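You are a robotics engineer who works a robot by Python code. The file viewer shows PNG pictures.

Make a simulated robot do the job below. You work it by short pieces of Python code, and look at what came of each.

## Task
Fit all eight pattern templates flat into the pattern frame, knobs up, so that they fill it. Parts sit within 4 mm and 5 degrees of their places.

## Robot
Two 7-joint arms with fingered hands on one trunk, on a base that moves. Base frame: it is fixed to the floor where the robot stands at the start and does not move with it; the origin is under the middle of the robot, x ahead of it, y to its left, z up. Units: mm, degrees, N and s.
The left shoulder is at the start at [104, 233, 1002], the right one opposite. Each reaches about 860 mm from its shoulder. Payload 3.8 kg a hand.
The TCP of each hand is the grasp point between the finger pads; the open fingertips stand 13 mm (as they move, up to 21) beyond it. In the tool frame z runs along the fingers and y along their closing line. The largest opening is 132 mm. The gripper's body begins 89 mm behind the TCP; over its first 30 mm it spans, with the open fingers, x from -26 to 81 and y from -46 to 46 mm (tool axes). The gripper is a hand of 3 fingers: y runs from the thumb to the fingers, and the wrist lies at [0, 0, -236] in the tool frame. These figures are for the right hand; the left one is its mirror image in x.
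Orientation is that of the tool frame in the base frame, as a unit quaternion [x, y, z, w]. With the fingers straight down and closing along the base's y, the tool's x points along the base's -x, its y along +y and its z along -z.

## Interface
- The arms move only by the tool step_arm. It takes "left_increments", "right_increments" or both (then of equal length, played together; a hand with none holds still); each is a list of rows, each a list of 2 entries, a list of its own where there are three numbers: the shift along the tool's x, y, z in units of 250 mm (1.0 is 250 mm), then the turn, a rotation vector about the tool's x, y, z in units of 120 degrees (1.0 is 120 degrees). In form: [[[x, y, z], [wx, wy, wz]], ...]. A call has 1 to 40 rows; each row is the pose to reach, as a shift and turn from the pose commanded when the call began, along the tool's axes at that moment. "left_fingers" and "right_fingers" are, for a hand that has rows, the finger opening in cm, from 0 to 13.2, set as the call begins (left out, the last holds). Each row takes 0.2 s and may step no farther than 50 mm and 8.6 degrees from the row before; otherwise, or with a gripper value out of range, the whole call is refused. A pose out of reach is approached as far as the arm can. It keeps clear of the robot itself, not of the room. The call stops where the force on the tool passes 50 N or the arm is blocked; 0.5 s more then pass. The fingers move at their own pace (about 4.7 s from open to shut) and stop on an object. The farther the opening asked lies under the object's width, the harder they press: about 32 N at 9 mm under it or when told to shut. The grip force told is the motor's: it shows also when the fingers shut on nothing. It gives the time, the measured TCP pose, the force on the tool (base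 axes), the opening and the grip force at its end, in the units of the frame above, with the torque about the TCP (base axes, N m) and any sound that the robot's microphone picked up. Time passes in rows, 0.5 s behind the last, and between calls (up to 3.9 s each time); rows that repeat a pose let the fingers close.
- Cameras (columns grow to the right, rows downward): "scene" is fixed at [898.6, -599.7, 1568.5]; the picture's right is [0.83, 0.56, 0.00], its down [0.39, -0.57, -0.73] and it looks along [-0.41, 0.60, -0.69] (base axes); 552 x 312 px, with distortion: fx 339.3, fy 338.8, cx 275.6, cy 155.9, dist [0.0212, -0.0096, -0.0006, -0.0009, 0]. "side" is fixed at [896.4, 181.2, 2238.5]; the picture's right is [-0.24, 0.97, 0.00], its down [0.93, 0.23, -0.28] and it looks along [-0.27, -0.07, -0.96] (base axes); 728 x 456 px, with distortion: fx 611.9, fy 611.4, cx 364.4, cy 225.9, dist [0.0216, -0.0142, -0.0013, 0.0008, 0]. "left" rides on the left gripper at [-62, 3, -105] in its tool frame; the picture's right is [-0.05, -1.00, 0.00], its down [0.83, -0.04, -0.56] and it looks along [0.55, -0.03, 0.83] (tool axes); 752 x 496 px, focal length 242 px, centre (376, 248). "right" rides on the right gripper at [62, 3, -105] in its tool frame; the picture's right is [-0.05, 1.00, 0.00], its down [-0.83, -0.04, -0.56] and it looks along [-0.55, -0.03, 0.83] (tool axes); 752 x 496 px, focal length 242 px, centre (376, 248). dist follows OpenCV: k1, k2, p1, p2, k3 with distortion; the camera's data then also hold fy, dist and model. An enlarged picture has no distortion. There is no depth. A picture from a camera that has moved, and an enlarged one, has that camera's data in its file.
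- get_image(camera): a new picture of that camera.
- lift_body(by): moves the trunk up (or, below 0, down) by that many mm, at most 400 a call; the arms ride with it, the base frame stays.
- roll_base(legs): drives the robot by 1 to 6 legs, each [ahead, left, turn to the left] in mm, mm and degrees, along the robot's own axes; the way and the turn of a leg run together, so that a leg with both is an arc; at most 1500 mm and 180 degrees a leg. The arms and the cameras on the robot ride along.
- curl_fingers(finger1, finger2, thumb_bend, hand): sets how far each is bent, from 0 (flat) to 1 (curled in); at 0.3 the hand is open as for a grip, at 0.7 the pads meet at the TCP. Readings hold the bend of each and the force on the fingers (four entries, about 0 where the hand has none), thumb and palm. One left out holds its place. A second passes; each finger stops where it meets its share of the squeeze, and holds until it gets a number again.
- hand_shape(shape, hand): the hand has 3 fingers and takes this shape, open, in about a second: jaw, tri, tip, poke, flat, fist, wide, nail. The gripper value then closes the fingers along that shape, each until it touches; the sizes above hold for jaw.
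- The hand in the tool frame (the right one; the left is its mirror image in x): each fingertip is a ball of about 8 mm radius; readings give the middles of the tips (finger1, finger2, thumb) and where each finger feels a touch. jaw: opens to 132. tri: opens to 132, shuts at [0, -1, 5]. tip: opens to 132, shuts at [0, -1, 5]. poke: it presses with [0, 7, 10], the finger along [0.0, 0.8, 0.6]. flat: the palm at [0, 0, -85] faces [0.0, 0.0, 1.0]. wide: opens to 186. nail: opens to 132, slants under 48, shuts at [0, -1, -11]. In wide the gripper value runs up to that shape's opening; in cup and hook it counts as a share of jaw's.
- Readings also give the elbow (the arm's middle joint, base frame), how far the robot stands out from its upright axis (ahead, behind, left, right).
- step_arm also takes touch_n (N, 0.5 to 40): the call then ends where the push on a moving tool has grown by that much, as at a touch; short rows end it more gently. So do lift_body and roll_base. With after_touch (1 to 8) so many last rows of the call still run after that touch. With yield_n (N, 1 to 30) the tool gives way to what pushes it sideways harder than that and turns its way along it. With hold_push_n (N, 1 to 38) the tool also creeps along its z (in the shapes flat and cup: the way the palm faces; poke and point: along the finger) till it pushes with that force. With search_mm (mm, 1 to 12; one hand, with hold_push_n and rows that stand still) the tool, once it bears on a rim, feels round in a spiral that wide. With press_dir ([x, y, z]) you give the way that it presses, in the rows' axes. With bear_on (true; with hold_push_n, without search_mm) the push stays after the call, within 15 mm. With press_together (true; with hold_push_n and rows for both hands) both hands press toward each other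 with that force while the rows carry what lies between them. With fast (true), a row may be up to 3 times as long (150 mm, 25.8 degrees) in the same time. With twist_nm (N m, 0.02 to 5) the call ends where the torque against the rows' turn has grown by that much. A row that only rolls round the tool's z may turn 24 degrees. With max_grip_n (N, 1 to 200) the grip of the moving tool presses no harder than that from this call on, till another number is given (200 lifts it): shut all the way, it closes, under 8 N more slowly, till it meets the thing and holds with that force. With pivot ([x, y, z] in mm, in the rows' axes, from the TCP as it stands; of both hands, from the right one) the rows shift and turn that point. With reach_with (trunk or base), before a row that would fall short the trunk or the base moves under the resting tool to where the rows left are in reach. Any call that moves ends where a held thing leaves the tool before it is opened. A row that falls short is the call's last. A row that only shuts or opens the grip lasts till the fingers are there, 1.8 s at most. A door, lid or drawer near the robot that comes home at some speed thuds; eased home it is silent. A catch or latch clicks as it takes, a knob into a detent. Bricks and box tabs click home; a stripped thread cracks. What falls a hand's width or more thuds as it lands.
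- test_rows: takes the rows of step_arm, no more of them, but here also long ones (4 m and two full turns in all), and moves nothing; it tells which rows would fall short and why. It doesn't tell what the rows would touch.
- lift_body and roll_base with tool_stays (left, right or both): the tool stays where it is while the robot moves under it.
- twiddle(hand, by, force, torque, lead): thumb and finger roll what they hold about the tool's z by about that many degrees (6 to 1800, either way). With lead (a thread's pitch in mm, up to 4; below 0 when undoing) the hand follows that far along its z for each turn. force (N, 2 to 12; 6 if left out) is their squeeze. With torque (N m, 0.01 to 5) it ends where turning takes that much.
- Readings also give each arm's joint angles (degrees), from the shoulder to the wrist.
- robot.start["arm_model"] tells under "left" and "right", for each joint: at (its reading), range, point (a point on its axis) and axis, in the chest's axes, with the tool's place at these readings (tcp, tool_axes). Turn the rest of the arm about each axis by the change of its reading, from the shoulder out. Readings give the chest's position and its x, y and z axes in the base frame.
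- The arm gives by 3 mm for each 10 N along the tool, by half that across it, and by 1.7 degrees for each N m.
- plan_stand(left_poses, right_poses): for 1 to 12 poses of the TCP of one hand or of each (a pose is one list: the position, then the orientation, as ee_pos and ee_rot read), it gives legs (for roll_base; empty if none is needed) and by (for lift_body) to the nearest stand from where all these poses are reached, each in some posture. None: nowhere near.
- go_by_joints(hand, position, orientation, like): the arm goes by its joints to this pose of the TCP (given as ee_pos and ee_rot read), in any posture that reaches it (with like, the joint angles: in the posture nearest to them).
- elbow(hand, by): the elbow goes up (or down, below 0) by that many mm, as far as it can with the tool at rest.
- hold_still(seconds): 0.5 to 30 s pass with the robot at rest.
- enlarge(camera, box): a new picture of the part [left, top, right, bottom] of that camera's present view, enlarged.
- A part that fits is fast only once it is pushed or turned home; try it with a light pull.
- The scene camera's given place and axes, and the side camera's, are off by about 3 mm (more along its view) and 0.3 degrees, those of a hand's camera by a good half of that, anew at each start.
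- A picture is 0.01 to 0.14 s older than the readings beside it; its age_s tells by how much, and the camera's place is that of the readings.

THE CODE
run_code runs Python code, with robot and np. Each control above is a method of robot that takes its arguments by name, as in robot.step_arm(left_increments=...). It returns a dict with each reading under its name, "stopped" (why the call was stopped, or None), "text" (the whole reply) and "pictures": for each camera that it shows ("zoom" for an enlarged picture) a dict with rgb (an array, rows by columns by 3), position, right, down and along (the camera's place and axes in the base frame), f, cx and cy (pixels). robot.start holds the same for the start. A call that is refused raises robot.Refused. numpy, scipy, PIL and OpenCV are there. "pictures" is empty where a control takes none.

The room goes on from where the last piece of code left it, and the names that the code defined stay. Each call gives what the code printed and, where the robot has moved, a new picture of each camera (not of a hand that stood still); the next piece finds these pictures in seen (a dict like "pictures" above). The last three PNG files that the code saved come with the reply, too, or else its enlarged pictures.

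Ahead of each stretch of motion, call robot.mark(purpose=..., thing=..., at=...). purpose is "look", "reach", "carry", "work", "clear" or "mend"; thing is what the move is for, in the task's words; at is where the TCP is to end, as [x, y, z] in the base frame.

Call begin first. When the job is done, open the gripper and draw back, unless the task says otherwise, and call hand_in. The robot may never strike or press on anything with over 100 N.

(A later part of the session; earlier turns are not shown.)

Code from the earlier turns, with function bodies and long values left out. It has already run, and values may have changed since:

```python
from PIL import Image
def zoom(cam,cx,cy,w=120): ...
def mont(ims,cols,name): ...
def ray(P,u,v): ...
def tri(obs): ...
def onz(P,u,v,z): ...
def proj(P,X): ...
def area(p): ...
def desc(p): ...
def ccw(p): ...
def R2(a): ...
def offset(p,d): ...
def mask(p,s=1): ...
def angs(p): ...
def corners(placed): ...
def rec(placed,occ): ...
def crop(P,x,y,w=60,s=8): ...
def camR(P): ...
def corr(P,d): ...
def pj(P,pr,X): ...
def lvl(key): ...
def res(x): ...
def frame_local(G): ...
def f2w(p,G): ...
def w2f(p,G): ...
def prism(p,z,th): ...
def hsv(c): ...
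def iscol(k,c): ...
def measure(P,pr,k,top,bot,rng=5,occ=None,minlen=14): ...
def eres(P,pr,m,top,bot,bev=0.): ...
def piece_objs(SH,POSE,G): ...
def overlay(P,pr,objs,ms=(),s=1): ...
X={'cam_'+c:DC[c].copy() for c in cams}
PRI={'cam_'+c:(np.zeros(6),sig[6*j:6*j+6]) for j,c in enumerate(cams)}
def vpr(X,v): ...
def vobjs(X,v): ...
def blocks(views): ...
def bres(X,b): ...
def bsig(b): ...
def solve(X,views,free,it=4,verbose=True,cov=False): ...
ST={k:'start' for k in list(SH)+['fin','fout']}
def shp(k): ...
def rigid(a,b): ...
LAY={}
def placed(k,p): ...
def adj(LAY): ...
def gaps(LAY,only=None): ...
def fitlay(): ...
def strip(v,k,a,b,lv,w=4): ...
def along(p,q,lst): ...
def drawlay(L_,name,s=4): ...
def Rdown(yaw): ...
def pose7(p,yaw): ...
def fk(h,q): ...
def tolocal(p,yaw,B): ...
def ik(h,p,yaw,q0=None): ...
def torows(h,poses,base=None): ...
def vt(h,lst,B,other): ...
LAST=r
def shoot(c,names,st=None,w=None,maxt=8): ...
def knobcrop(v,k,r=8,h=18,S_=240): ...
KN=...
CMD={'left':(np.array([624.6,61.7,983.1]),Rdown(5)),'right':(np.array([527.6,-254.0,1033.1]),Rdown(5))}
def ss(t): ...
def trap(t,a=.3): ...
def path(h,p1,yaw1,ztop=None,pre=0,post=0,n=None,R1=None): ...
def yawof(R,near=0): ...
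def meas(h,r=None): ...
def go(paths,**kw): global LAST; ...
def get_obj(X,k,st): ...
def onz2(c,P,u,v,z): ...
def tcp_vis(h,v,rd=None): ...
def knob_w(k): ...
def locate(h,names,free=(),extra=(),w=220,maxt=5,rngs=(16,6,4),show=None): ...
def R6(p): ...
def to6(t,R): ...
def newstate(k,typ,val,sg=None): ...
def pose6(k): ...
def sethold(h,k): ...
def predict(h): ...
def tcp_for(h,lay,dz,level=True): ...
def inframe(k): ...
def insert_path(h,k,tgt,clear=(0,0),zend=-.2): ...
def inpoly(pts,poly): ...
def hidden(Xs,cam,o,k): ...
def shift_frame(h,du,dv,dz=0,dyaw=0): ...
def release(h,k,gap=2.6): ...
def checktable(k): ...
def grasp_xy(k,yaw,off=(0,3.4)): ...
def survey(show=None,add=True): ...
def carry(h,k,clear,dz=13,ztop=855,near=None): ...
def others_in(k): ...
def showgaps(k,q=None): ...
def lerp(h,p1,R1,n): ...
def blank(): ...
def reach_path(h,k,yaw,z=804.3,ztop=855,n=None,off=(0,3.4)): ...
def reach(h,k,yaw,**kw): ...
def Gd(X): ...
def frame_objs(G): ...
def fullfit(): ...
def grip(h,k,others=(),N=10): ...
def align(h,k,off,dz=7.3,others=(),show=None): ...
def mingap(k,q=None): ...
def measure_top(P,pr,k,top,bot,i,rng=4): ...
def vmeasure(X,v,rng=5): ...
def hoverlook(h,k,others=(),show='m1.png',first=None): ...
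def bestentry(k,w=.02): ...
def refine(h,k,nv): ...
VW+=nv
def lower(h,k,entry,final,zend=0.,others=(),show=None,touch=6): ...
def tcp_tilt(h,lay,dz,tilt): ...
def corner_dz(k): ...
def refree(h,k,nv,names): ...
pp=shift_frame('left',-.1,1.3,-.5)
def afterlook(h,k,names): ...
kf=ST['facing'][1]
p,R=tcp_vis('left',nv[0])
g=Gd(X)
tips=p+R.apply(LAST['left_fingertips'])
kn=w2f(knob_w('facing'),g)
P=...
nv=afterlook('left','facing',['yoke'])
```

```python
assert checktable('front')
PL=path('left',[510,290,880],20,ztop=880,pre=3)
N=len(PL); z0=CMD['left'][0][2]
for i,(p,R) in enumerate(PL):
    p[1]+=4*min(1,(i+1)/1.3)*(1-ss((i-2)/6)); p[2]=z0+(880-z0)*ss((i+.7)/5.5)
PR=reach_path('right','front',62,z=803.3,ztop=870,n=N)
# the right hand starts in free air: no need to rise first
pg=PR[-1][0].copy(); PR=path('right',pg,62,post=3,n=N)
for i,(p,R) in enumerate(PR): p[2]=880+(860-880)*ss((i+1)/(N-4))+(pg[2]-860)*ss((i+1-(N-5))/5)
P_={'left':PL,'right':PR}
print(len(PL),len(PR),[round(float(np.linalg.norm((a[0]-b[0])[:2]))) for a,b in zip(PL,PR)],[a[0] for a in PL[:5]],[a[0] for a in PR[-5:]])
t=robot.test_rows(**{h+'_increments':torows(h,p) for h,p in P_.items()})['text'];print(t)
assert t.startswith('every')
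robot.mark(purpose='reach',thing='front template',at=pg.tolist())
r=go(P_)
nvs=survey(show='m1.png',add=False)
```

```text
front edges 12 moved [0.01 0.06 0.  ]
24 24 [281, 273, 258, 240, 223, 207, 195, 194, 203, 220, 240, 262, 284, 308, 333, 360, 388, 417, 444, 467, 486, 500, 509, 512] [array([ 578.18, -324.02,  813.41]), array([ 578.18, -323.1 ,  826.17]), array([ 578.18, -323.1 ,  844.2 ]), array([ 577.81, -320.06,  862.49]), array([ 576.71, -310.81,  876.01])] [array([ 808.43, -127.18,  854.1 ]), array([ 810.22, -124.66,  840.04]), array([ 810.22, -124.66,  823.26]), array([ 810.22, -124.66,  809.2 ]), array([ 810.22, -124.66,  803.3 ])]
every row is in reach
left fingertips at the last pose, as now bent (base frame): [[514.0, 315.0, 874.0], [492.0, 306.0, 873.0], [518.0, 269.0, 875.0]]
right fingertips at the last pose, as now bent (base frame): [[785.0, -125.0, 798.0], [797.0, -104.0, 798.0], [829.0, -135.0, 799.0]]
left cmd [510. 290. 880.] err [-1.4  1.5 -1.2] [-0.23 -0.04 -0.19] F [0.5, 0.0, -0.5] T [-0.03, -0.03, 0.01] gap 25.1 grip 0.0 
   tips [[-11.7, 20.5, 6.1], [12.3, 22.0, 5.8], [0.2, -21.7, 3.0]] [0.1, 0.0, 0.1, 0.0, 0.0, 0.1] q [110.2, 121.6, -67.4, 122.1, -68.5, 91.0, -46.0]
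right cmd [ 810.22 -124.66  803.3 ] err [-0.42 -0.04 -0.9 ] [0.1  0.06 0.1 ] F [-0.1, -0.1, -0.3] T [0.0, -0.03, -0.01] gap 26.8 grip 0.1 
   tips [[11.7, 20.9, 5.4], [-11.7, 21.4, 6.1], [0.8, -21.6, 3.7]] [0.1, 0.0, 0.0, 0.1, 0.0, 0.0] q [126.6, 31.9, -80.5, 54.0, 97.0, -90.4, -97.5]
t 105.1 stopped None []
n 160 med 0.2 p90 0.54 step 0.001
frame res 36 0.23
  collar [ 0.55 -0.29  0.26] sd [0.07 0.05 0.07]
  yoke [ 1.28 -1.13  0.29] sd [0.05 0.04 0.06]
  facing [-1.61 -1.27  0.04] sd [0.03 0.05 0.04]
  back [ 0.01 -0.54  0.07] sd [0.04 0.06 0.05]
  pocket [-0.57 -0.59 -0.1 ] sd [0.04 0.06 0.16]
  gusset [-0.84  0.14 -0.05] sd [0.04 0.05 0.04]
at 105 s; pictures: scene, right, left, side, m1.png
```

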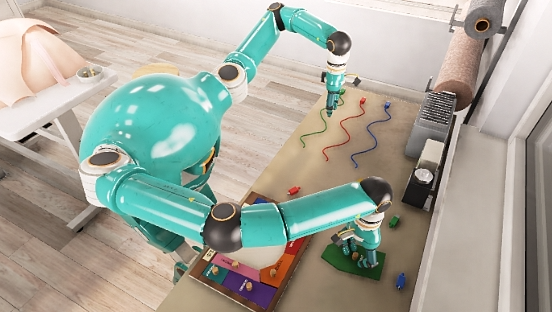

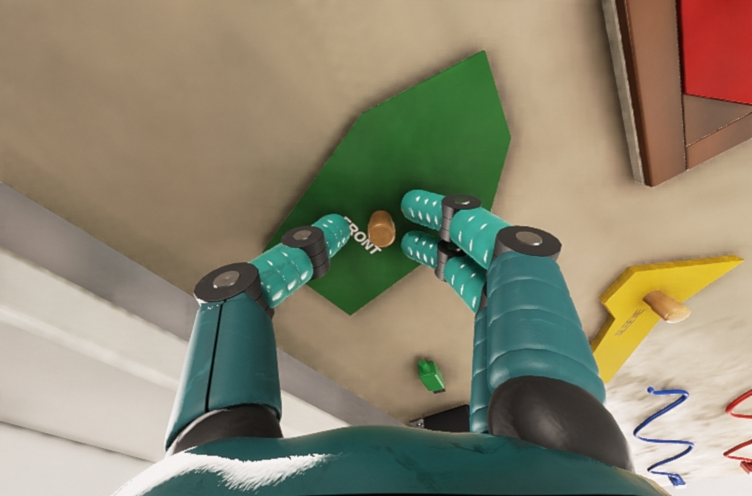

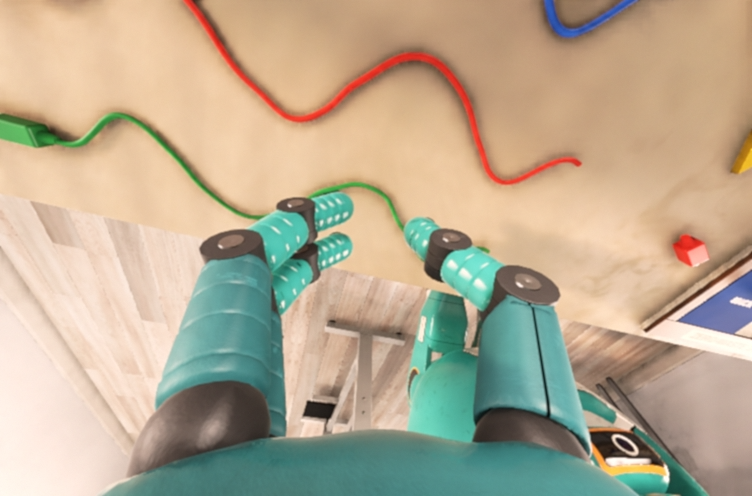

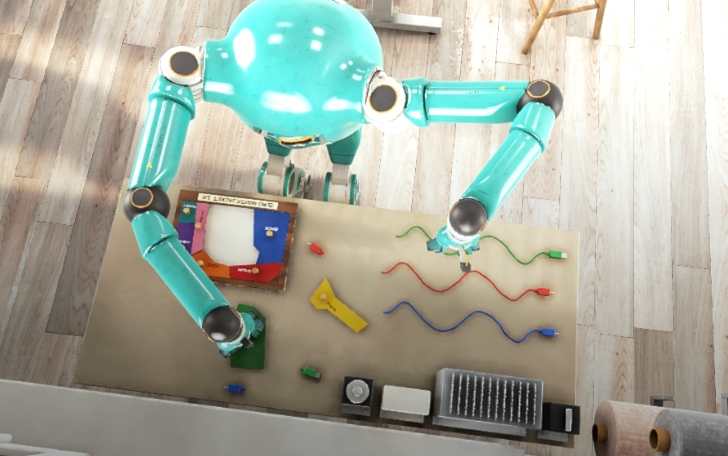

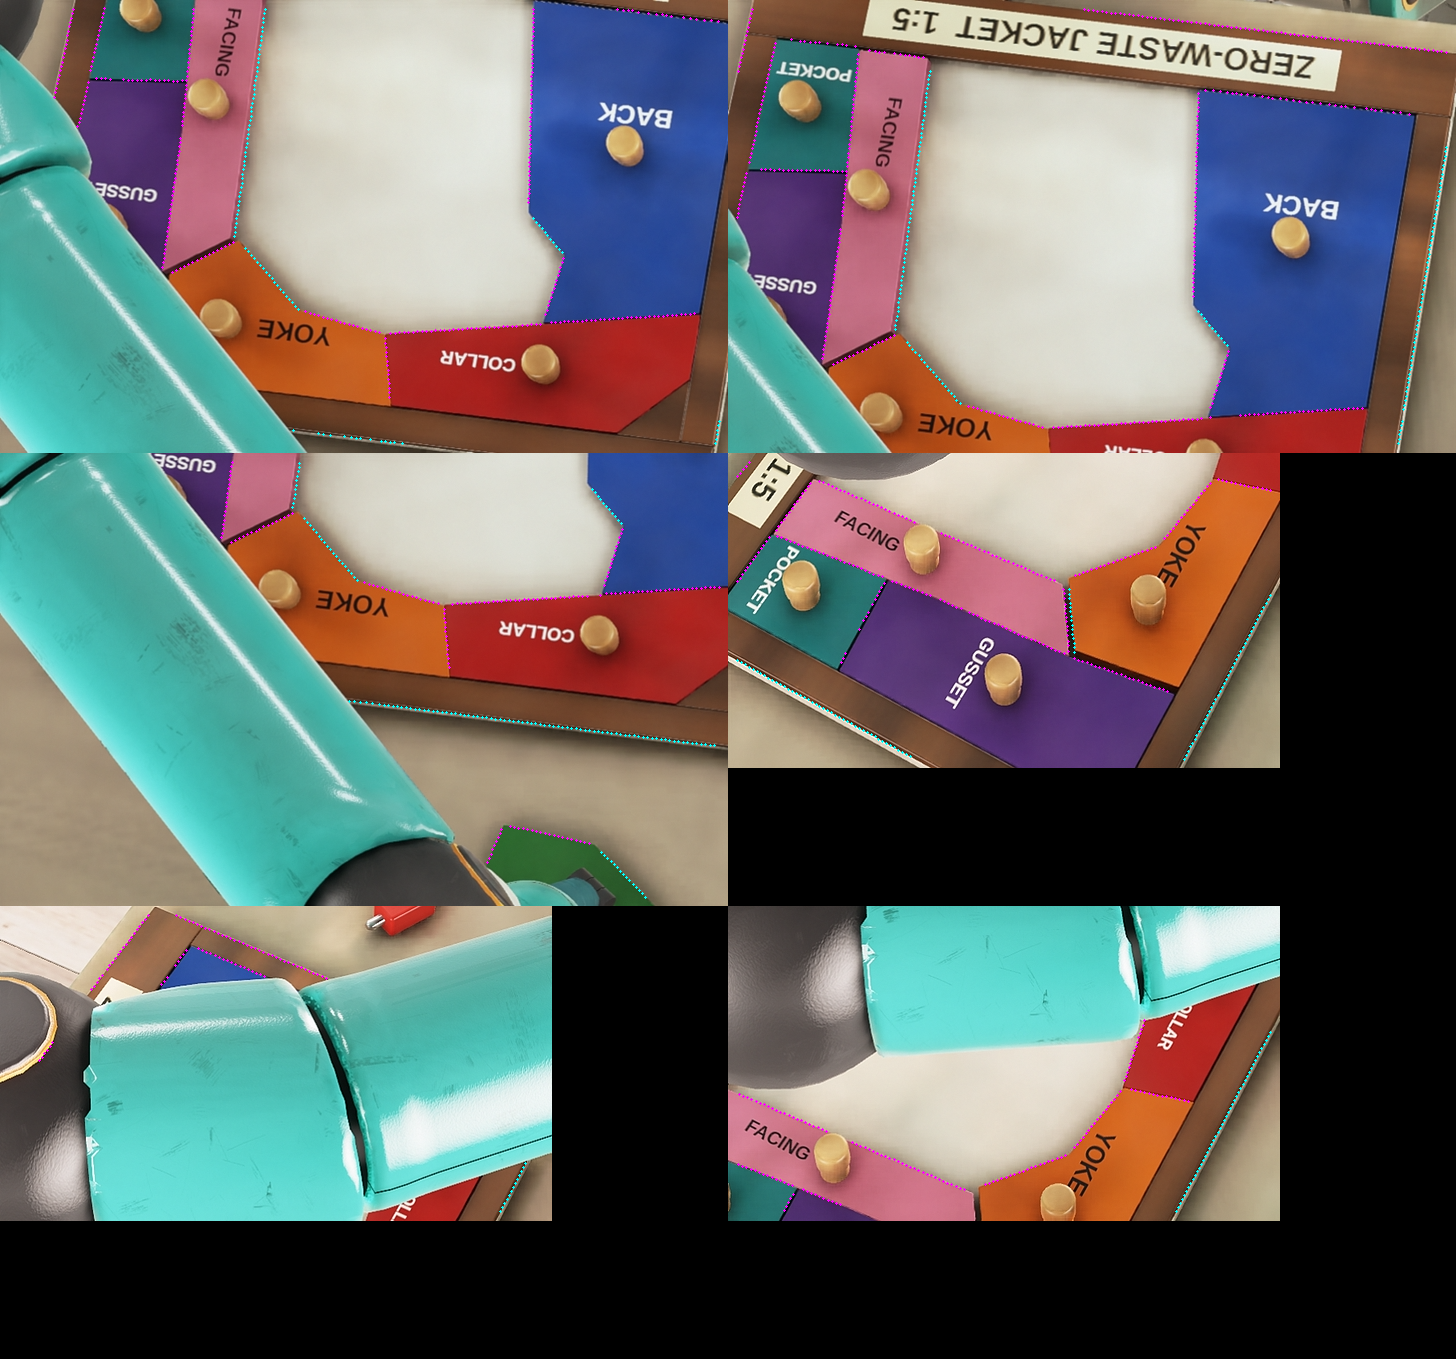

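```python
VW+=nvs
nv,p,R=locate('right',['front','sleeve','fout'],maxt=6)
kt=R.inv().apply(np.r_[knob_w('front'),X['T'][0]]-p); print('knob in tool',kt)
assert abs(kt[0])<2.5 and abs(kt[1]-3.4)<3
robot.mark(purpose='reach',thing='front template',at=CMD['right'][0].tolist())
r=robot.curl_fingers(finger1=.70,finger2=.70,thumb_bend=.73,hand='right'); LAST=r
print('\n'.join(l for l in r['text'].split('\n') if not l.startswith('left')))
key=newstate('front','free',pose6('front')); nv,p,R=locate('right',['front','sleeve'],free=[key],maxt=5,extra=shoot('side',['front'],maxt=1)+shoot('scene',['front'],maxt=1)); sethold('right','front')
Image.fromarray(zoom('right',380,220,160)['rgb']).save('m1.png')
```

```text
n 44 med 0.38 p90 2.6 step 0.007
shot [ 1.02 -1.17 -0.41 -0.09 -0.01 -0.  ] vis-cmd [-1.8  -0.4  -1.11] [0.17 0.   0.11]
knob in tool [-1.16  1.97 16.15]
time_s: 106.4
right_ee_pos: [809.9, -124.9, 802.8]
right_ee_rot: [-0.516, 0.857, 0.001, 0.0]
right_force: [-0.3, -0.2, 1.2]
right_mean force: [0.18, -0.09, 0.11]
right_ft_torque: [-0.02, -0.02, 0.02]
right_finger_gap: 6.8
right_grasp_force: 5.9
right_shape: fingers
right_bend: [0.67, 0.66, 0.71]
right_finger forces: [3.1, 4.2, 0.0, 0.0, 5.8, 0.0]
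right_fingertips: [[11.4, 11.0, 7.2], [-11.9, 12.5, 6.8], [0.2, -7.3, 3.8]]
right_touch: [[6.1, 9.1, 6.8], [-5.3, 9.6, 6.1], [-1.3, 0.6, 3.8]]
right_joint angles: [126.6, 32.0, -80.5, 54.0, 97.1, -90.4, -97.5]
right_elbow: [611.8, -347.9, 1033.4]
trunk travel left (down, up): [-294.0, 188.0]
robot x, y, heading: [173.0, -156.0, 5.1]
stands out: [692.0, 291.0, 617.0, 308.0]
chest position: [225.5, -155.3, 995.0]
chest axes: [[0.8365, 0.0724, -0.5431], [-0.0862, 0.9963, 0.0], [0.5411, 0.0468, 0.8396]]
n 56 med 0.14 p90 0.47 step 0.0
shot [ 0.88 -0.86 -0.3   0.01  0.04  0.  ] vis-cmd [-1.61 -0.51 -0.74] [0.1  0.09 0.13]
front_free64 [ 804.11 -121.45  785.96   -0.11   -0.      0.06] sd [0.05 0.05 0.1  0.09 0.06 0.03]
at 106 s; pictures: scene, right, side, m1.png
```

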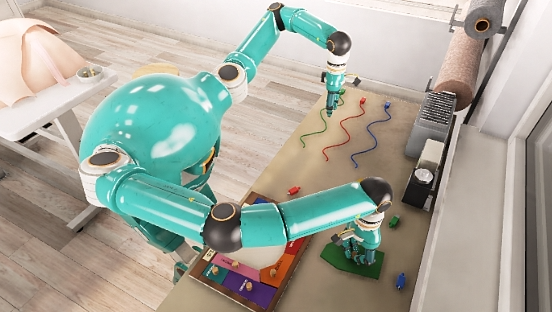

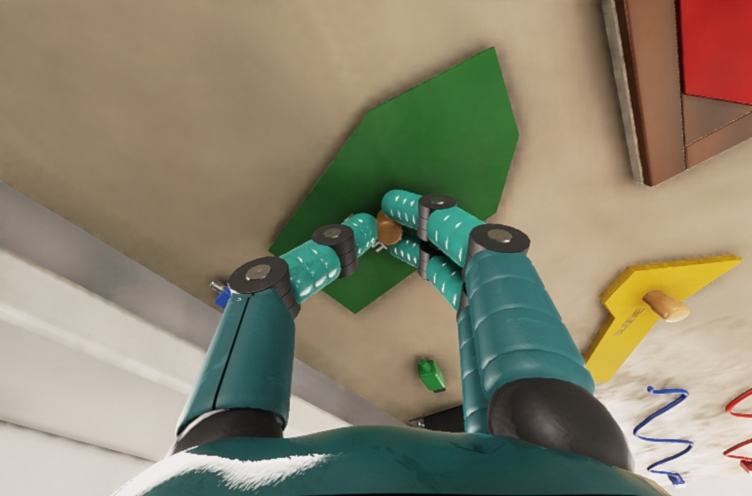

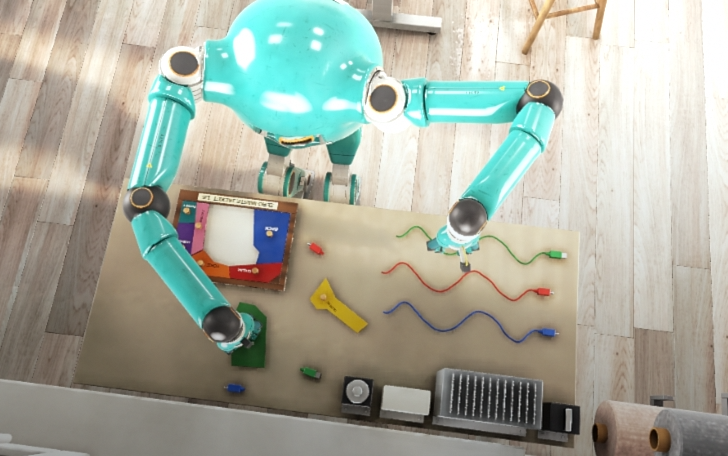

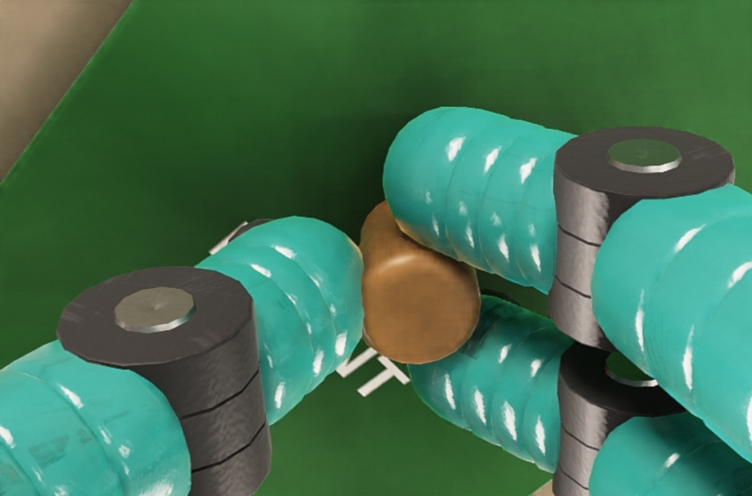

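```python
d=bestentry('front',w=.01)
def mindist(k,q):
    out={}; A=placed(k,q)
    def seg(P,B):
        a=B;b=np.roll(B,-1,0);e=b-a; t=np.clip(((P[:,None]-a)*e).sum(-1)/(e*e).sum(-1),0,1); return np.linalg.norm(P[:,None]-a-t[...,None]*e,axis=-1).min(1)
    for kk,p in others_in(k).items():
        B=placed(kk,p); v=min((seg(A,B)*np.where(inpoly(A,B),-1,1)).min(),(seg(B,A)*np.where(inpoly(B,A),-1,1)).min())
        if v<8: out[kk]=round(float(v),2)
    B=frame_local(Gd(X))[0]; out['wall']=round(float((seg(A,B)*np.where(inpoly(A,B),1,-1)).min()),2); return out
for o in [d,(1.5,-.3,0),(2,-.2,0),(1,-.2,.4)]: print(o,mindist('front',LAY['front']+o))
r=carry('right','front',(1.5,-.2),dz=15,ztop=862,near=-120)
nv=hoverlook('right','front',['yoke','facing','collar','back']); print(corner_dz('front'),mindist('front',inframe('front')[0]))
```

```text
best entry [ 3.86 -0.76  0.31]
gaps [('yoke', [1.6, 1.6]), ('yoke', [2.7, 2.7]), ('facing', [6.5, 5.9]), ('fin', [1.5, 1.9])]
[ 3.86 -0.76  0.31] {'collar': 0.45, 'yoke': 1.6, 'facing': 5.94, 'wall': 1.47}
(1.5, -0.3, 0) {'collar': 1.27, 'yoke': 1.32, 'facing': 3.96, 'wall': 1.18}
(2, -0.2, 0) {'collar': 1.27, 'yoke': 1.66, 'facing': 4.46, 'wall': 1.08}
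(1, -0.2, 0.4) {'collar': 1.56, 'yoke': 1.26, 'facing': 3.02, 'wall': 0.86}
right cmd [ 571.02 -251.05  824.85] err [-1.62  0.75 -0.35] [ 0.01 -0.26  0.15] F [0.7, 0.2, -0.8] T [-0.01, 0.03, 0.03] gap 0.0 grip 9.3 
   tips [[11.4, 4.4, 4.7], [-11.8, 15.2, 8.1], [-0.5, -4.3, 1.4]] [7.7, 6.6, 0.0, 0.0, 3.8, 0.0] q [137.9, 70.3, -91.3, 130.8, 105.4, -78.0, 123.8]
t 114.8 stopped None ['right_touch: [[6.2, 7.3, 2.0], [-7.1, 12.3, 6.3], [2.2, 2.4, 1.6]]']
n 128 med 0.34 p90 1.99 step 0.002
shot [0.3  0.4  0.83 0.11 0.06 0.05] vis-cmd [-1.61  0.01 -0.93] [ 0.06 -0.38  0.14]
front_free65 [ 577.5  -255.03  807.9    10.75    2.74  174.83] sd [0.03 0.03 0.05 0.06 0.04 0.03]
in frame: off [ 1.05 -0.76 -1.49] dz 15.38 tilt [10.75  2.74] hold [ 0.03  7.61 16.96]
[23.4 23.7  9.   7.  11.9 18.8] {'collar': 2.25, 'yoke': -0.4, 'facing': 2.31, 'wall': 0.49}
at 115 s; pictures: scene, right, side, m1.png
```

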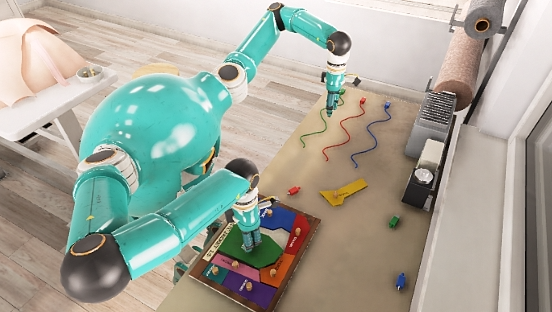

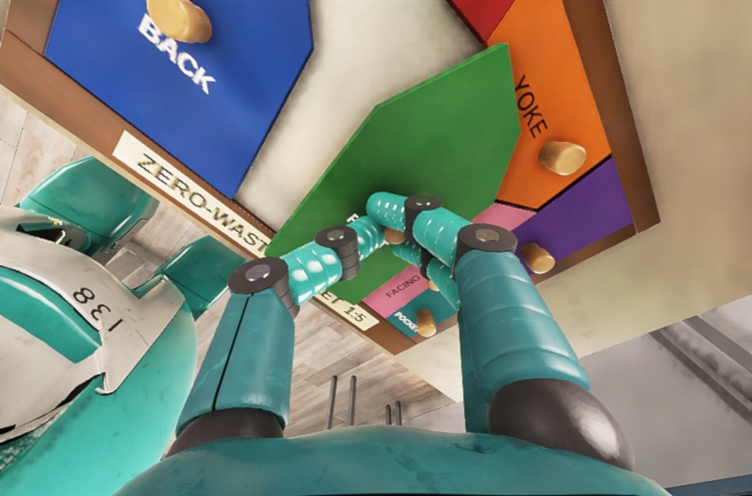

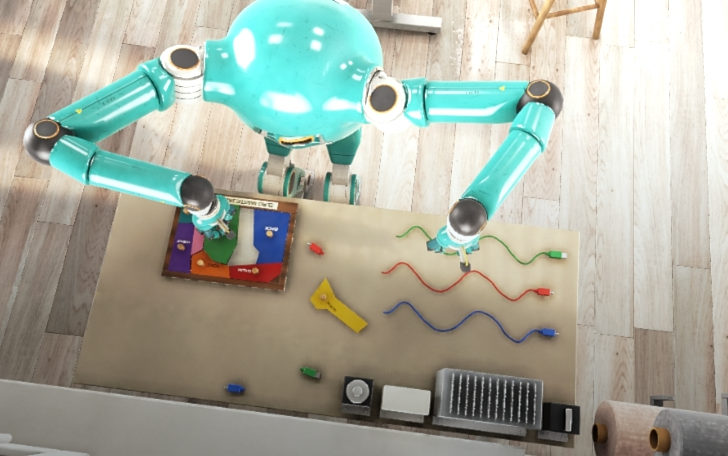

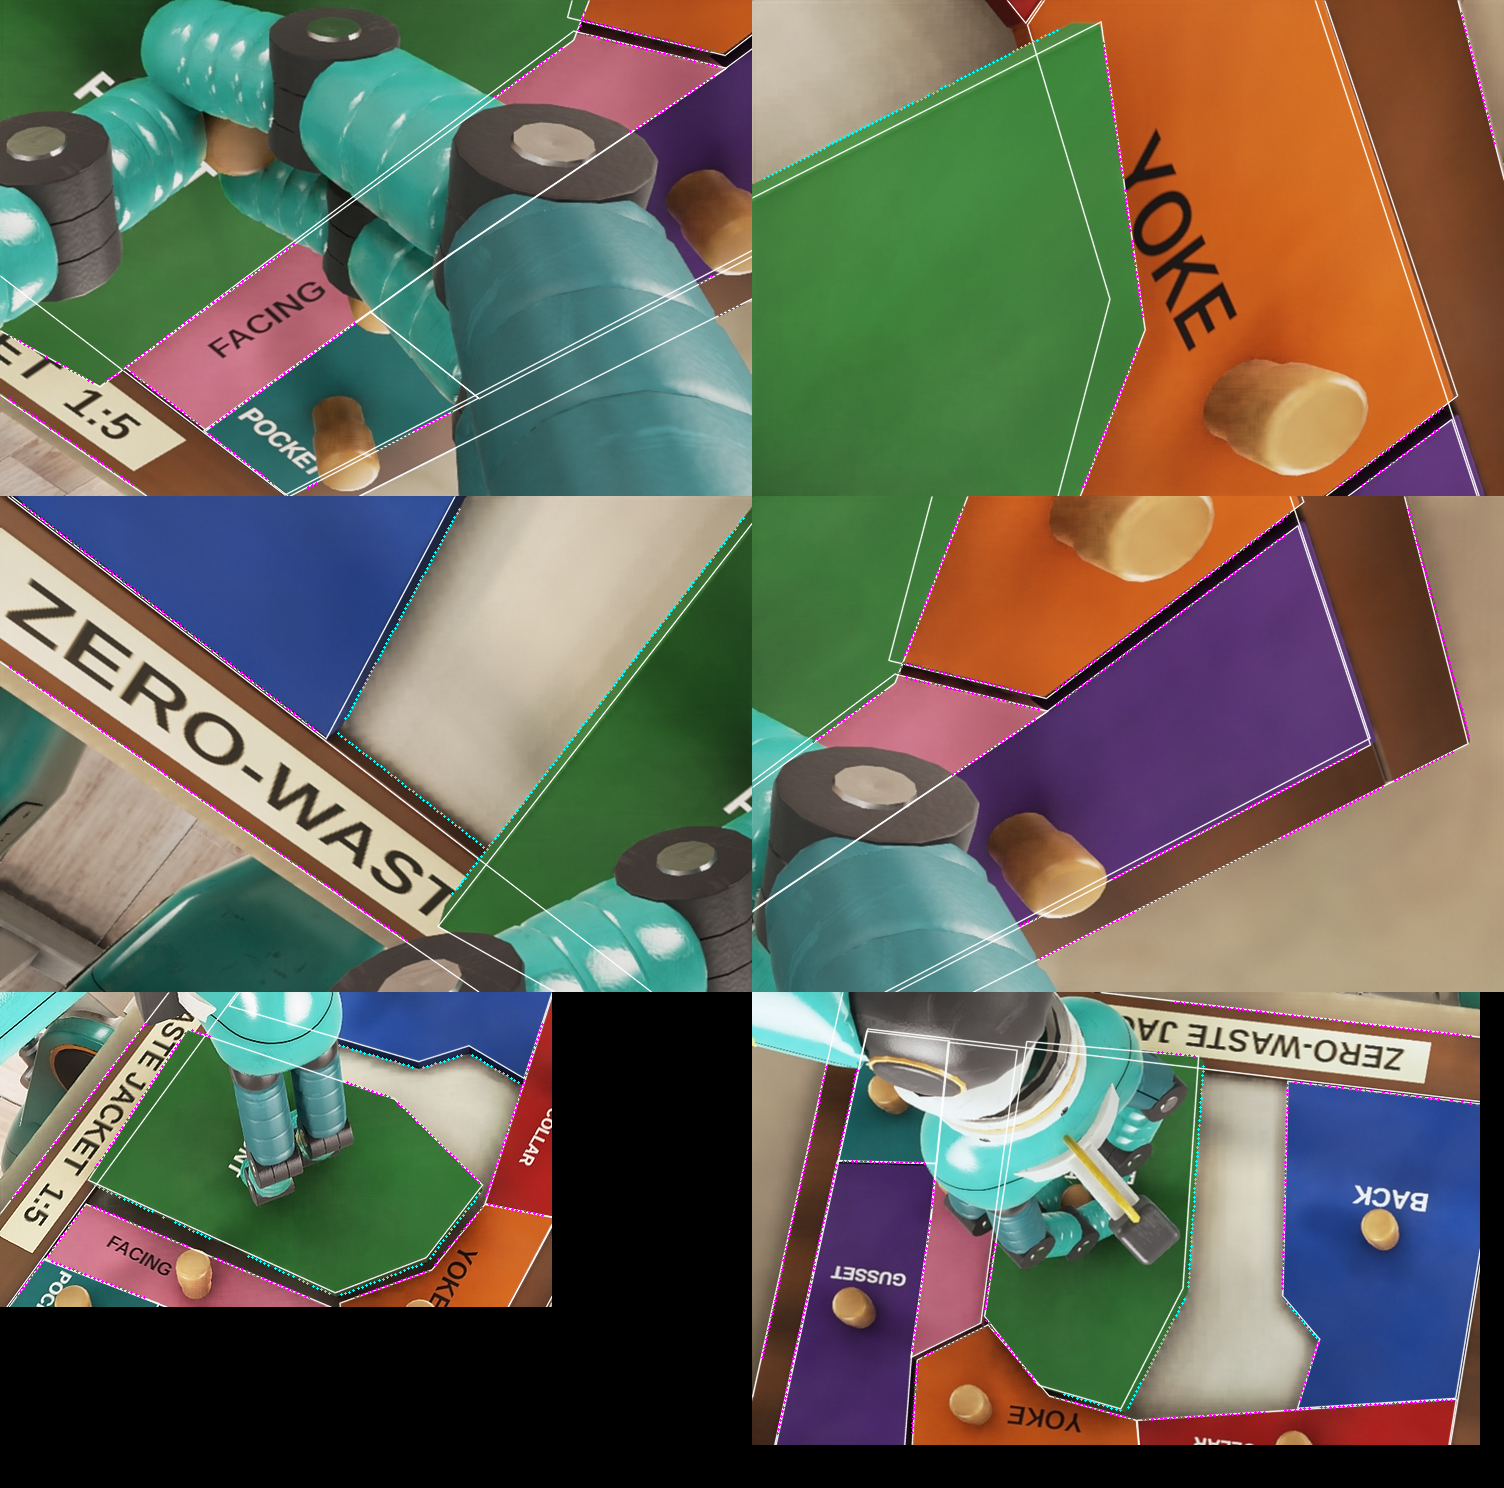

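```python
refree('right','front',nv,['yoke','facing','collar','back'])
q0,dz0,tl0=inframe('front'); q1=LAY['front']+[1.7,-.25,0]; print(mindist('front',q1))
P=[tcp_tilt('right',q0+(q1-q0)*s,dz0+(8.-dz0)*s,tl0*(1-s)) for s in ss(np.arange(1,6)/5)]
t=robot.test_rows(right_increments=torows('right',P))['text']; assert t.startswith('every'),t
robot.mark(purpose='carry',thing='front template',at=P[-1][0].tolist())
r=go({'right':P},touch_n=5)
nv=hoverlook('right','front',['yoke','facing','collar','back'],show=None); refree('right','front',nv,['yoke','facing','collar','back']); print(mindist('front',inframe('front')[0])); blank()
```

```text
n 166 med 0.29 p90 0.93 step 0.003
   yoke [ 1.25 -0.94  0.15]
   facing [-1.51 -0.97 -0.03]
   collar [ 0.29 -0.25  0.07]
   back [-0.2  -0.96 -0.08]
refit: off [ 0.98 -0.6  -1.58] dz 15.26 tilt [10.85  2.75] corners [23.3 23.6  8.9  6.8 11.7 18.7]
gaps [('yoke', [-0.1, 1.0]), ('yoke', [-0.6, 0.6]), ('facing', [2.1, 5.2]), ('fin', [2.4, 0.3])]
{'collar': 0.99, 'yoke': 1.4, 'facing': 4.02, 'wall': 1.13}
right cmd [ 569.6  -247.46  816.2 ] err [ 0.1  -0.64  0.1 ] [ 0.01 -0.34  0.23] F [-0.1, -0.1, -0.5] T [-0.01, 0.01, -0.01] gap 0.0 grip 9.1 
   tips [[11.4, 4.4, 4.7], [-11.8, 15.2, 8.1], [-0.5, -4.3, 1.4]] [7.7, 6.4, 0.1, 0.0, 3.9, 0.1] q [140.1, 60.8, -94.0, 129.0, 103.1, -85.0, 129.5]
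t 116.2 stopped None ['right_touch: [[6.9, 6.4, 2.0], [-6.7, 11.7, 6.8], [1.7, 2.1, 1.5]]']
n 116 med 0.29 p90 1.53 step 0.007
shot [ 2.14  0.75  1.55 -0.02 -0.17  0.  ] vis-cmd [ 0.8  -3.   -0.28] [ 0.08 -0.23  0.11]
front_free70 [ 577.65 -255.93  800.59    0.18    0.13  176.21] sd [0.05 0.03 0.05 0.07 0.05 0.04]
in frame: off [ 0.14 -0.8  -0.11] dz 8.08 tilt [0.18 0.13] hold [-1.03  8.9  17.32]
n 152 med 0.25 p90 1.52 step 0.001
   yoke [ 1.26 -0.8  -0.06]
   facing [-1.5  -0.87 -0.02]
   collar [ 0.37 -0.21  0.05]
   back [-0.13 -1.07 -0.15]
refit: off [ 0.21 -0.78 -0.16] dz 8.03 tilt [0.08 0.15] corners [8.  8.3 8.1 7.9 7.8 7.9]
gaps [('yoke', [0.7, 0.8]), ('yoke', [-0.2, -0.1]), ('facing', [2.4, 2.7]), ('fin', [1.8, 1.5])]
{'collar': 1.25, 'yoke': -0.17, 'facing': 2.44, 'wall': 1.54}
at 116 s; pictures: scene, right, side, b.png
```

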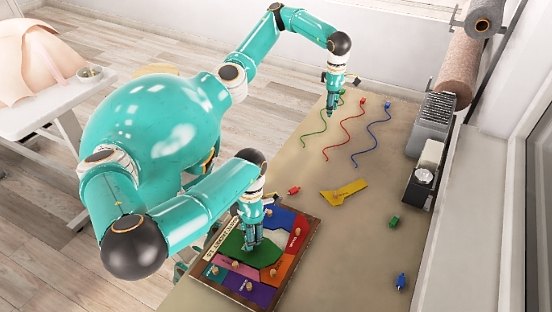

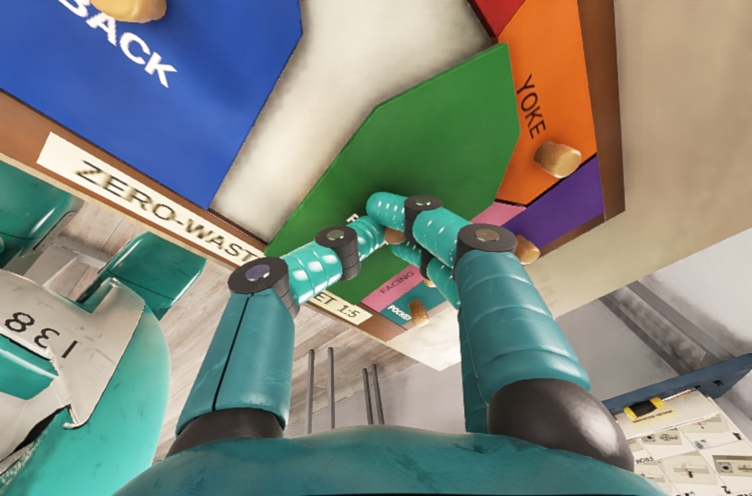

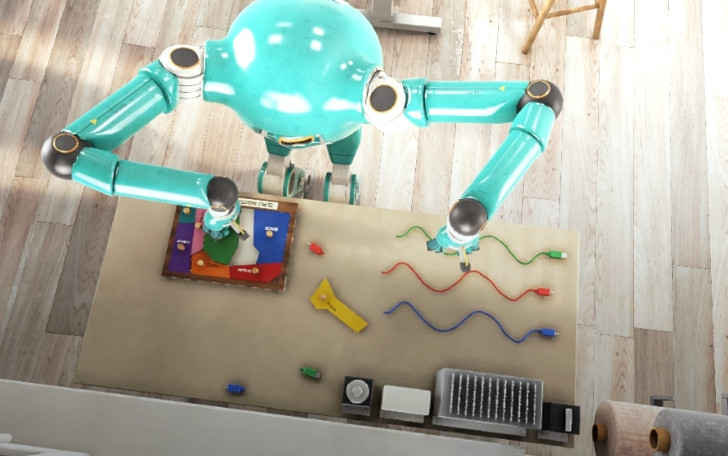

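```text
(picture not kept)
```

```python
q1=LAY['front']+[1.7,-.25,0]
P=[tcp_for('right',q1,z) for z in(7.2,5.5,3.2,1.0)]
robot.mark(purpose='carry',thing='front template',at=P[-1][0].tolist())
r=go({'right':P},touch_n=5)
nv=hoverlook('right','front',['yoke','facing','collar','back'],show=None); refree('right','front',nv,['yoke','facing','collar','back']); print(mindist('front',inframe('front')[0]))
mont([v['P']['rgb'] for v in nv[:2]+nv[-2:]],2,'m1.png')
```

```text
right cmd [ 568.84 -246.04  809.14] err [-0.24 -0.46 -0.14] [ 0.34 -0.19 -0.03] F [0.2, 0.1, -0.6] T [0.0, 0.0, -0.02] gap 0.0 grip 8.9 
   tips [[11.4, 4.4, 4.7], [-11.8, 15.2, 8.1], [-0.5, -4.3, 1.4]] [7.8, 6.5, 0.0, 0.1, 3.8, 0.0] q [139.4, 60.2, -94.3, 129.1, 102.2, -84.4, 130.1]
t 117.5 stopped None ['right_touch: [[7.0, 7.5, 2.8], [-7.4, 11.7, 7.0], [2.1, 1.8, 1.7]]']
n 116 med 0.23 p90 1.41 step 0.001
shot [ 2.28 -0.02  0.47  0.06 -0.12  0.11] vis-cmd [ 1.41 -1.74 -0.27] [ 0.42 -0.21 -0.18]
front_free75 [ 576.83 -254.5   794.21    0.01    0.03  176.22] sd [0.05 0.02 0.05 0.06 0.05 0.04]
in frame: off [ 1.65 -0.15 -0.11] dz 1.69 tilt [0.01 0.03] hold [-1.18  8.88 16.68]
n 154 med 0.27 p90 1.02 step 0.005
   yoke [ 1.24 -0.74  0.12]
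   facing [-1.5  -0.86 -0.08]
   collar [ 0.37 -0.17 -0.04]
   back [-0.12 -1.05 -0.09]
refit: off [ 1.64 -0.04 -0.07] dz 1.65 tilt [-0.   -0.02] corners [1.7 1.6 1.6 1.7 1.7 1.7]
gaps [('yoke', [1.5, 1.7]), ('yoke', [1.3, 1.4]), ('facing', [4.0, 4.0]), ('fin', [1.0, 0.9])]
{'collar': 0.98, 'yoke': 1.32, 'facing': 3.99, 'wall': 0.87}
at 118 s; pictures: scene, right, side, m1.png
```

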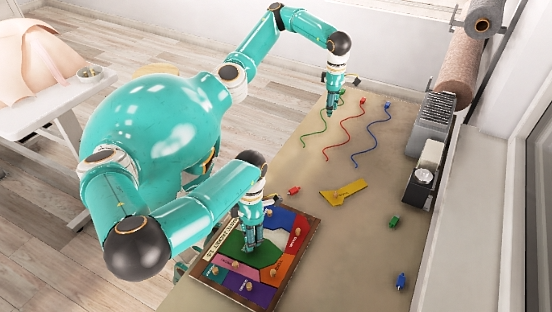

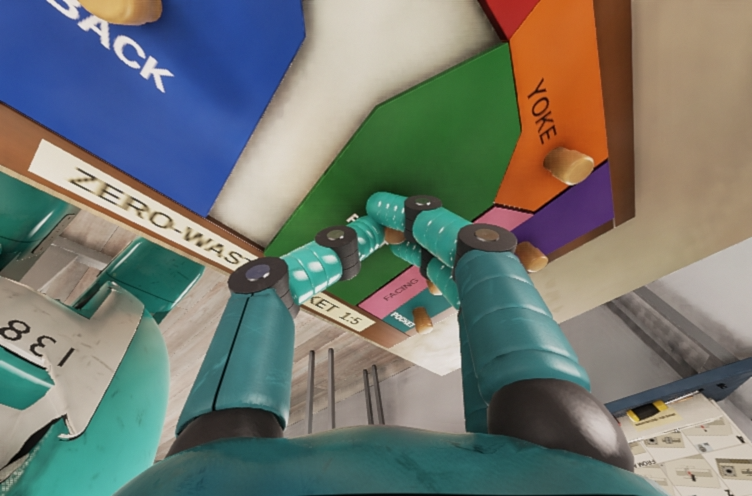

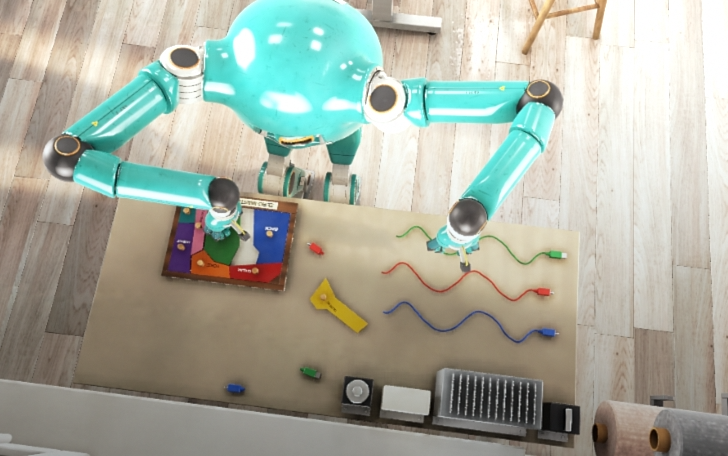

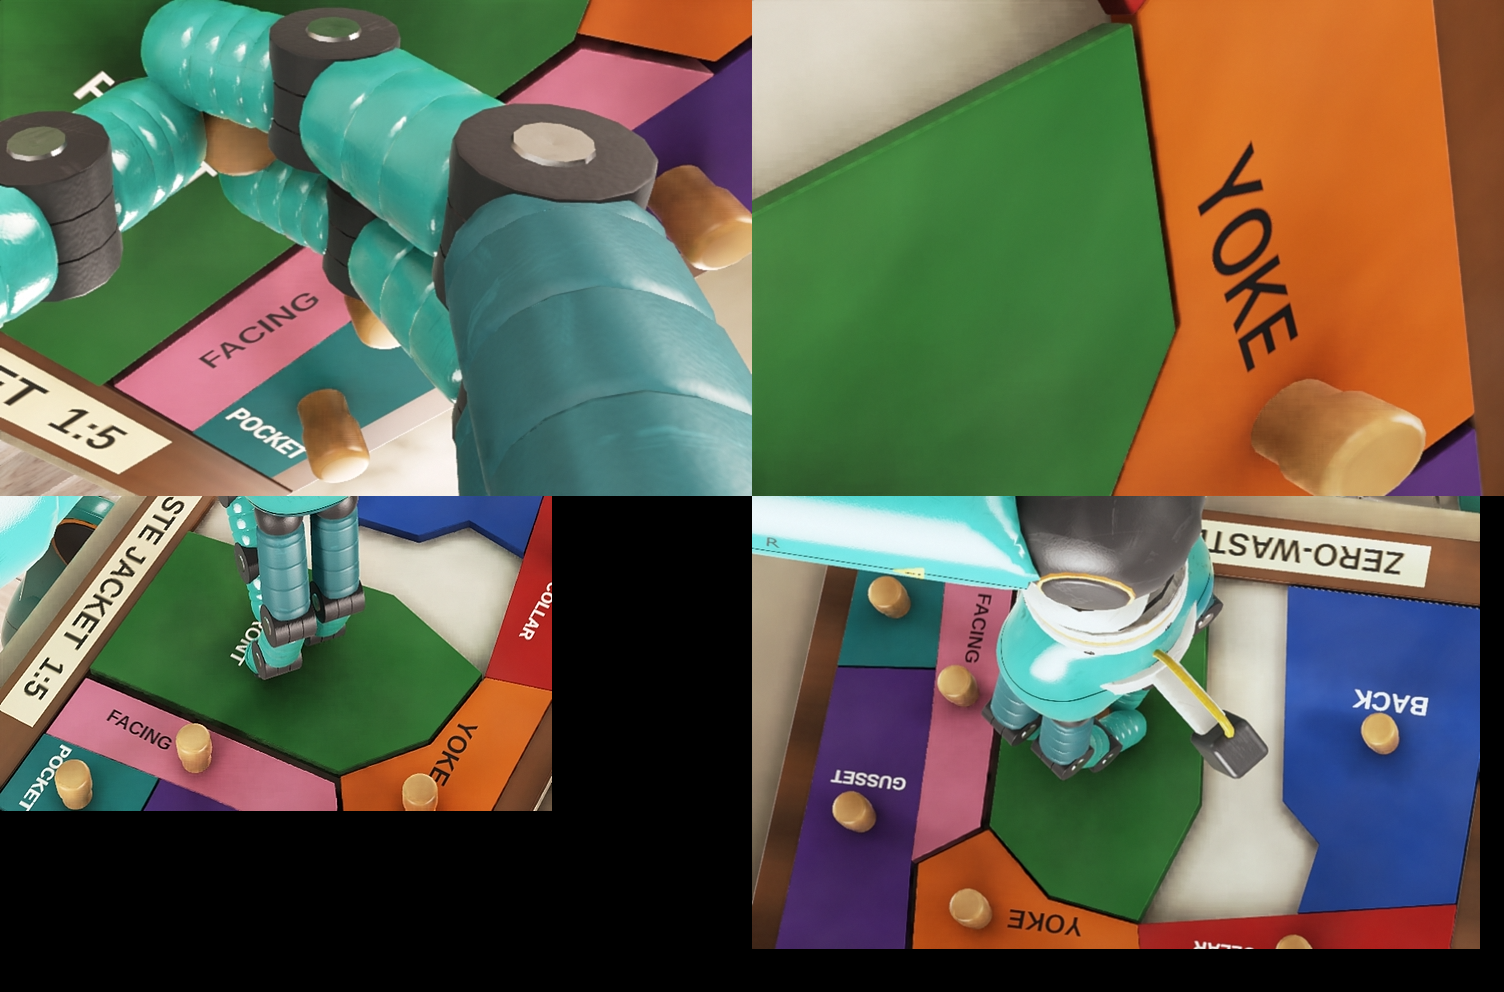

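```python
L_=LAY['front']
P=[tcp_for('right',L_+o,z) for o,z in[((.5,.2,0),1.2),((-.8,.3,0),.9),((-1.8,.3,0),.7)]]
robot.mark(purpose='carry',thing='front template',at=P[-1][0].tolist())
r=go({'right':P},touch_n=4)
nv=hoverlook('right','front',['yoke','facing','collar','back'],show=None); refree('right','front',nv,['yoke','facing','collar','back']); print(mindist('front',inframe('front')[0])); blank()
p,R=tcp_vis('right',nv[0]); p6=pose6('front')
for name,t in [('f1',(12,21,5.5)),('f2',(-12,21,5.5)),('th',(0,-21.5,4)),('th now',(0,-4.3,1.4))]:
    w=p+R.apply(t); print(name,w-np.r_[p6[:2]+R2(p6[5])@KN['front'],p6[2]])
```

```text
right cmd [ 568.89 -249.51  808.19] err [-0.69  0.91  0.61] [ 0.34 -0.2  -0.1 ] F [-0.2, 0.0, -0.9] T [-0.01, 0.03, -0.01] gap 0.0 grip 9.1 
   tips [[11.4, 4.4, 4.7], [-11.8, 15.2, 8.1], [-0.5, -4.3, 1.4]] [7.7, 6.6, 0.0, 0.0, 3.9, 0.1] q [139.3, 60.6, -94.3, 129.3, 102.1, -84.5, 129.9]
t 118.4 stopped None ['right_touch: [[7.1, 6.3, 3.1], [-7.0, 11.6, 6.9], [1.2, 1.7, 1.4]]']
n 120 med 0.31 p90 1.52 step 0.006
shot [ 1.47  1.03 -0.11 -0.03 -0.07  0.14] vis-cmd [-0.08 -0.38  1.59] [ 0.31 -0.23 -0.26]
front_free80 [ 577.09 -256.46  793.83    0.19    0.23  176.19] sd [0.05 0.03 0.05 0.07 0.05 0.04]
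in frame: off [-0.31 -0.18 -0.13] dz 1.31 tilt [0.19 0.23] hold [ 0.13  8.4  15.85]
n 158 med 0.3 p90 1.17 step 0.003
   yoke [ 1.26 -0.78  0.21]
   facing [-1.49 -0.92 -0.08]
   collar [ 0.41 -0.18 -0.03]
   back [-0.09 -1.04 -0.08]
refit: off [-0.29 -0.21 -0.13] dz 1.31 tilt [0.15 0.22] corners [1.4 1.6 1.4 1.  1.  1.1]
gaps [('yoke', [0.9, 1.2]), ('yoke', [-0.1, 0.1]), ('facing', [2.0, 2.1]), ('fin', [1.2, 1.0])]
{'collar': 1.89, 'yoke': -0.11, 'facing': 2.04, 'wall': 0.99}
f1 [15.72  4.73 12.04]
f2 [  3.55 -15.73  15.11]
th [-27.    15.59   8.96]
th now [-12.37   7.64  13.98]
at 118 s; pictures: scene, side, b.png
```

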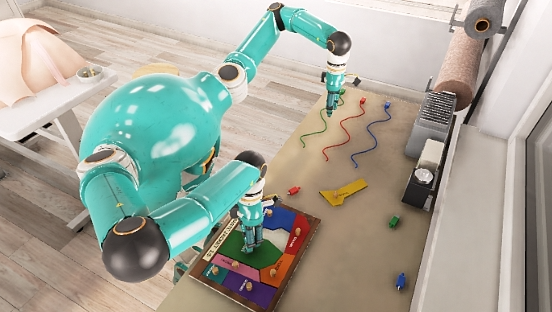

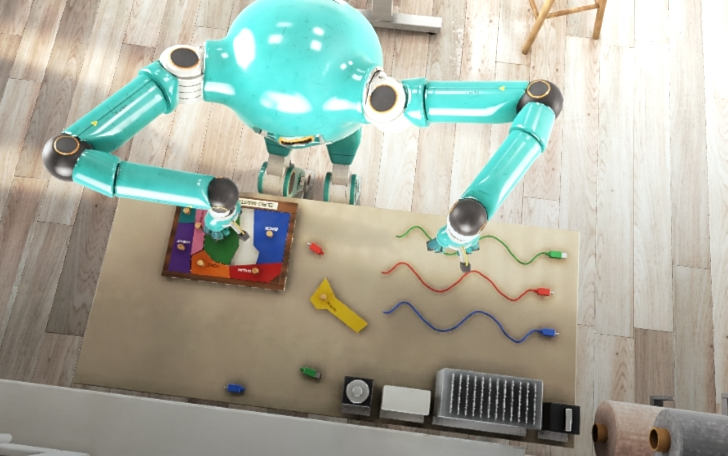

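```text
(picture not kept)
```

```python
P=[shift_frame('right',-.9,.4,-.3),shift_frame('right',-1.7,.6,-.6)]
robot.mark(purpose='carry',thing='front template',at=P[-1][0].tolist())
r=go({'right':P},touch_n=4)
nv=hoverlook('right','front',['yoke','facing','collar','back'],show=None); refree('right','front',nv,['yoke','facing','collar','back']); print(mindist('front',inframe('front')[0])); blank()
```

```text
right cmd [ 568.49 -251.27  807.59] err [-0.49 -0.33 -0.19] [ 0.34 -0.2  -0.1 ] F [-0.2, 1.3, -0.4] T [0.01, -0.01, 0.04] gap 0.0 grip 9.7 
   tips [[11.4, 4.4, 4.7], [-11.8, 15.2, 8.1], [-0.5, -4.3, 1.4]] [8.2, 6.3, 0.0, 0.0, 3.9, 0.0] q [139.1, 61.1, -94.4, 129.7, 101.8, -84.4, 129.9]
t 119.1 stopped None ['right_touch: [[7.3, 6.7, 4.3], [-7.0, 11.7, 6.7], [3.0, 1.9, 1.8]]']
n 104 med 0.7 p90 2.87 step 0.045
shot [ 1.81  1.36  0.38 -0.26 -0.12  0.  ] vis-cmd [-0.24 -2.54  0.97] [ 0.18  0.   -0.22]
front_free85 [ 576.55 -258.77  792.47    0.56    0.55  176.25] sd [0.06 0.07 0.06 0.11 0.07 0.06]
in frame: off [-2.55  0.62 -0.07] dz -0.05 tilt [0.56 0.55] hold [-0.31  8.45 16.69]
n 160 med 0.33 p90 1.37 step 0.004
   yoke [ 0.07 -0.75  0.33]
   facing [-1.57 -0.9  -0.06]
   collar [-0.8  -0.41  0.  ]
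   back [-0.14 -1.08 -0.09]
refit: off [-2.61  0.63 -0.16] dz 0.14 tilt [0.29 0.21] corners [ 0.3  0.5  0.1 -0.2 -0.1  0.1]
gaps [('yoke', [1.4, 1.7]), ('yoke', [-0.3, -0.0]), ('facing', [-0.2, -0.0]), ('fin', [0.3, 0.1])]
{'collar': 3.45, 'yoke': -0.29, 'facing': -0.18, 'wall': 0.12}
at 119 s; pictures: scene, side, b.png
```

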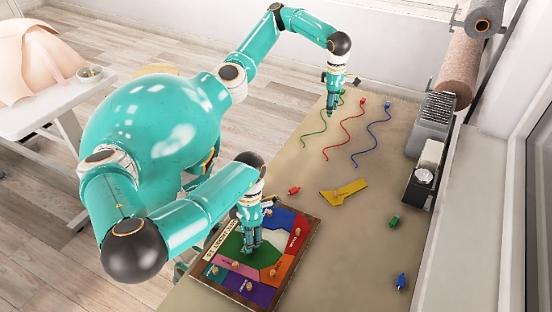

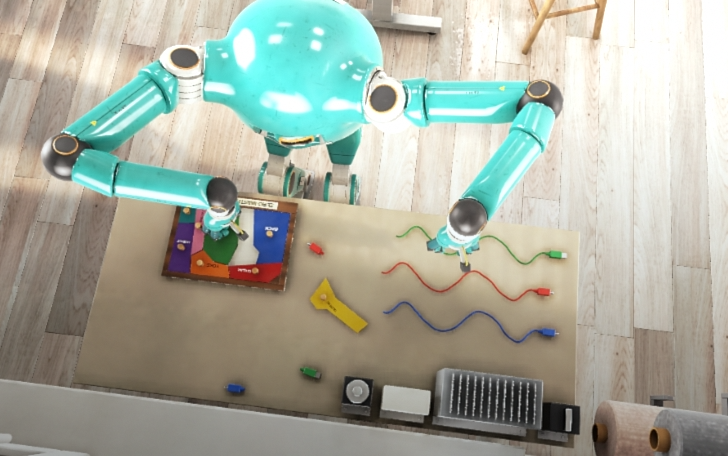

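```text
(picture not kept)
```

```python
def release_up(h,k,gap=2.6,rows=((0,.4),(.3,1.6),(.9,3.3),(1.4,5),(1.6,6.5))):
    c,R=CMD[h]; y=R.apply([0,1,0]); y[2]=0; y/=np.linalg.norm(y)
    P=[(c+y*a+[0,0,z],R) for a,z in rows]
    robot.mark(purpose='clear',thing=k+' template',at=P[-1][0].tolist())
    r=go({h:P},**{h+'_fingers':gap}); newstate(k,'flat',inframe(k)[0]); return r
r=release_up('right','front'); print(r['right_shape'])
nv=afterlook('right','front',['yoke','facing']); showgaps('front')
```

```text
right cmd [ 569.88 -252.05  814.09] err [ 0.22  0.15 -0.89] [ 0.34 -0.2  -0.1 ] F [0.3, 0.9, -0.3] T [0.03, -0.01, 0.0] gap 26.5 grip 0.0 
   tips [[11.8, 21.6, 5.5], [-11.7, 21.1, 6.2], [0.5, -22.3, 4.4]] [0.0, 0.0, 0.1, 0.0, 0.0, 0.1] q [139.6, 61.4, -93.9, 129.3, 102.6, -85.0, 129.2]
t 120.6 stopped None []
jaw
n 136 med 0.26 p90 1.69 step 0.002
shot [ 1.31  1.43  0.09 -0.13 -0.15  0.11] vis-cmd [ 0.2  -1.43  0.27] [ 0.28 -0.11 -0.3 ]
front_flat90 [109.33 111.52  79.59] sd [0.02 0.02 0.03]
yoke_flat91 [ 76.8   25.08 -99.49] sd [0.03 0.03 0.05]
facing_flat92 [  54.05  116.25 -165.42] sd [0.04 0.05 0.04]
   front [-2.52  0.68 -0.07]
   yoke [-0.01 -0.78  0.39]
   facing [-1.56 -0.86 -0.02]
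gaps [('yoke', [1.5, 1.8]), ('yoke', [-0.1, 0.2]), ('facing', [-0.1, 0.0]), ('fin', [0.2, 0.1])]
at 121 s; pictures: scene, right, side, m1.png
```

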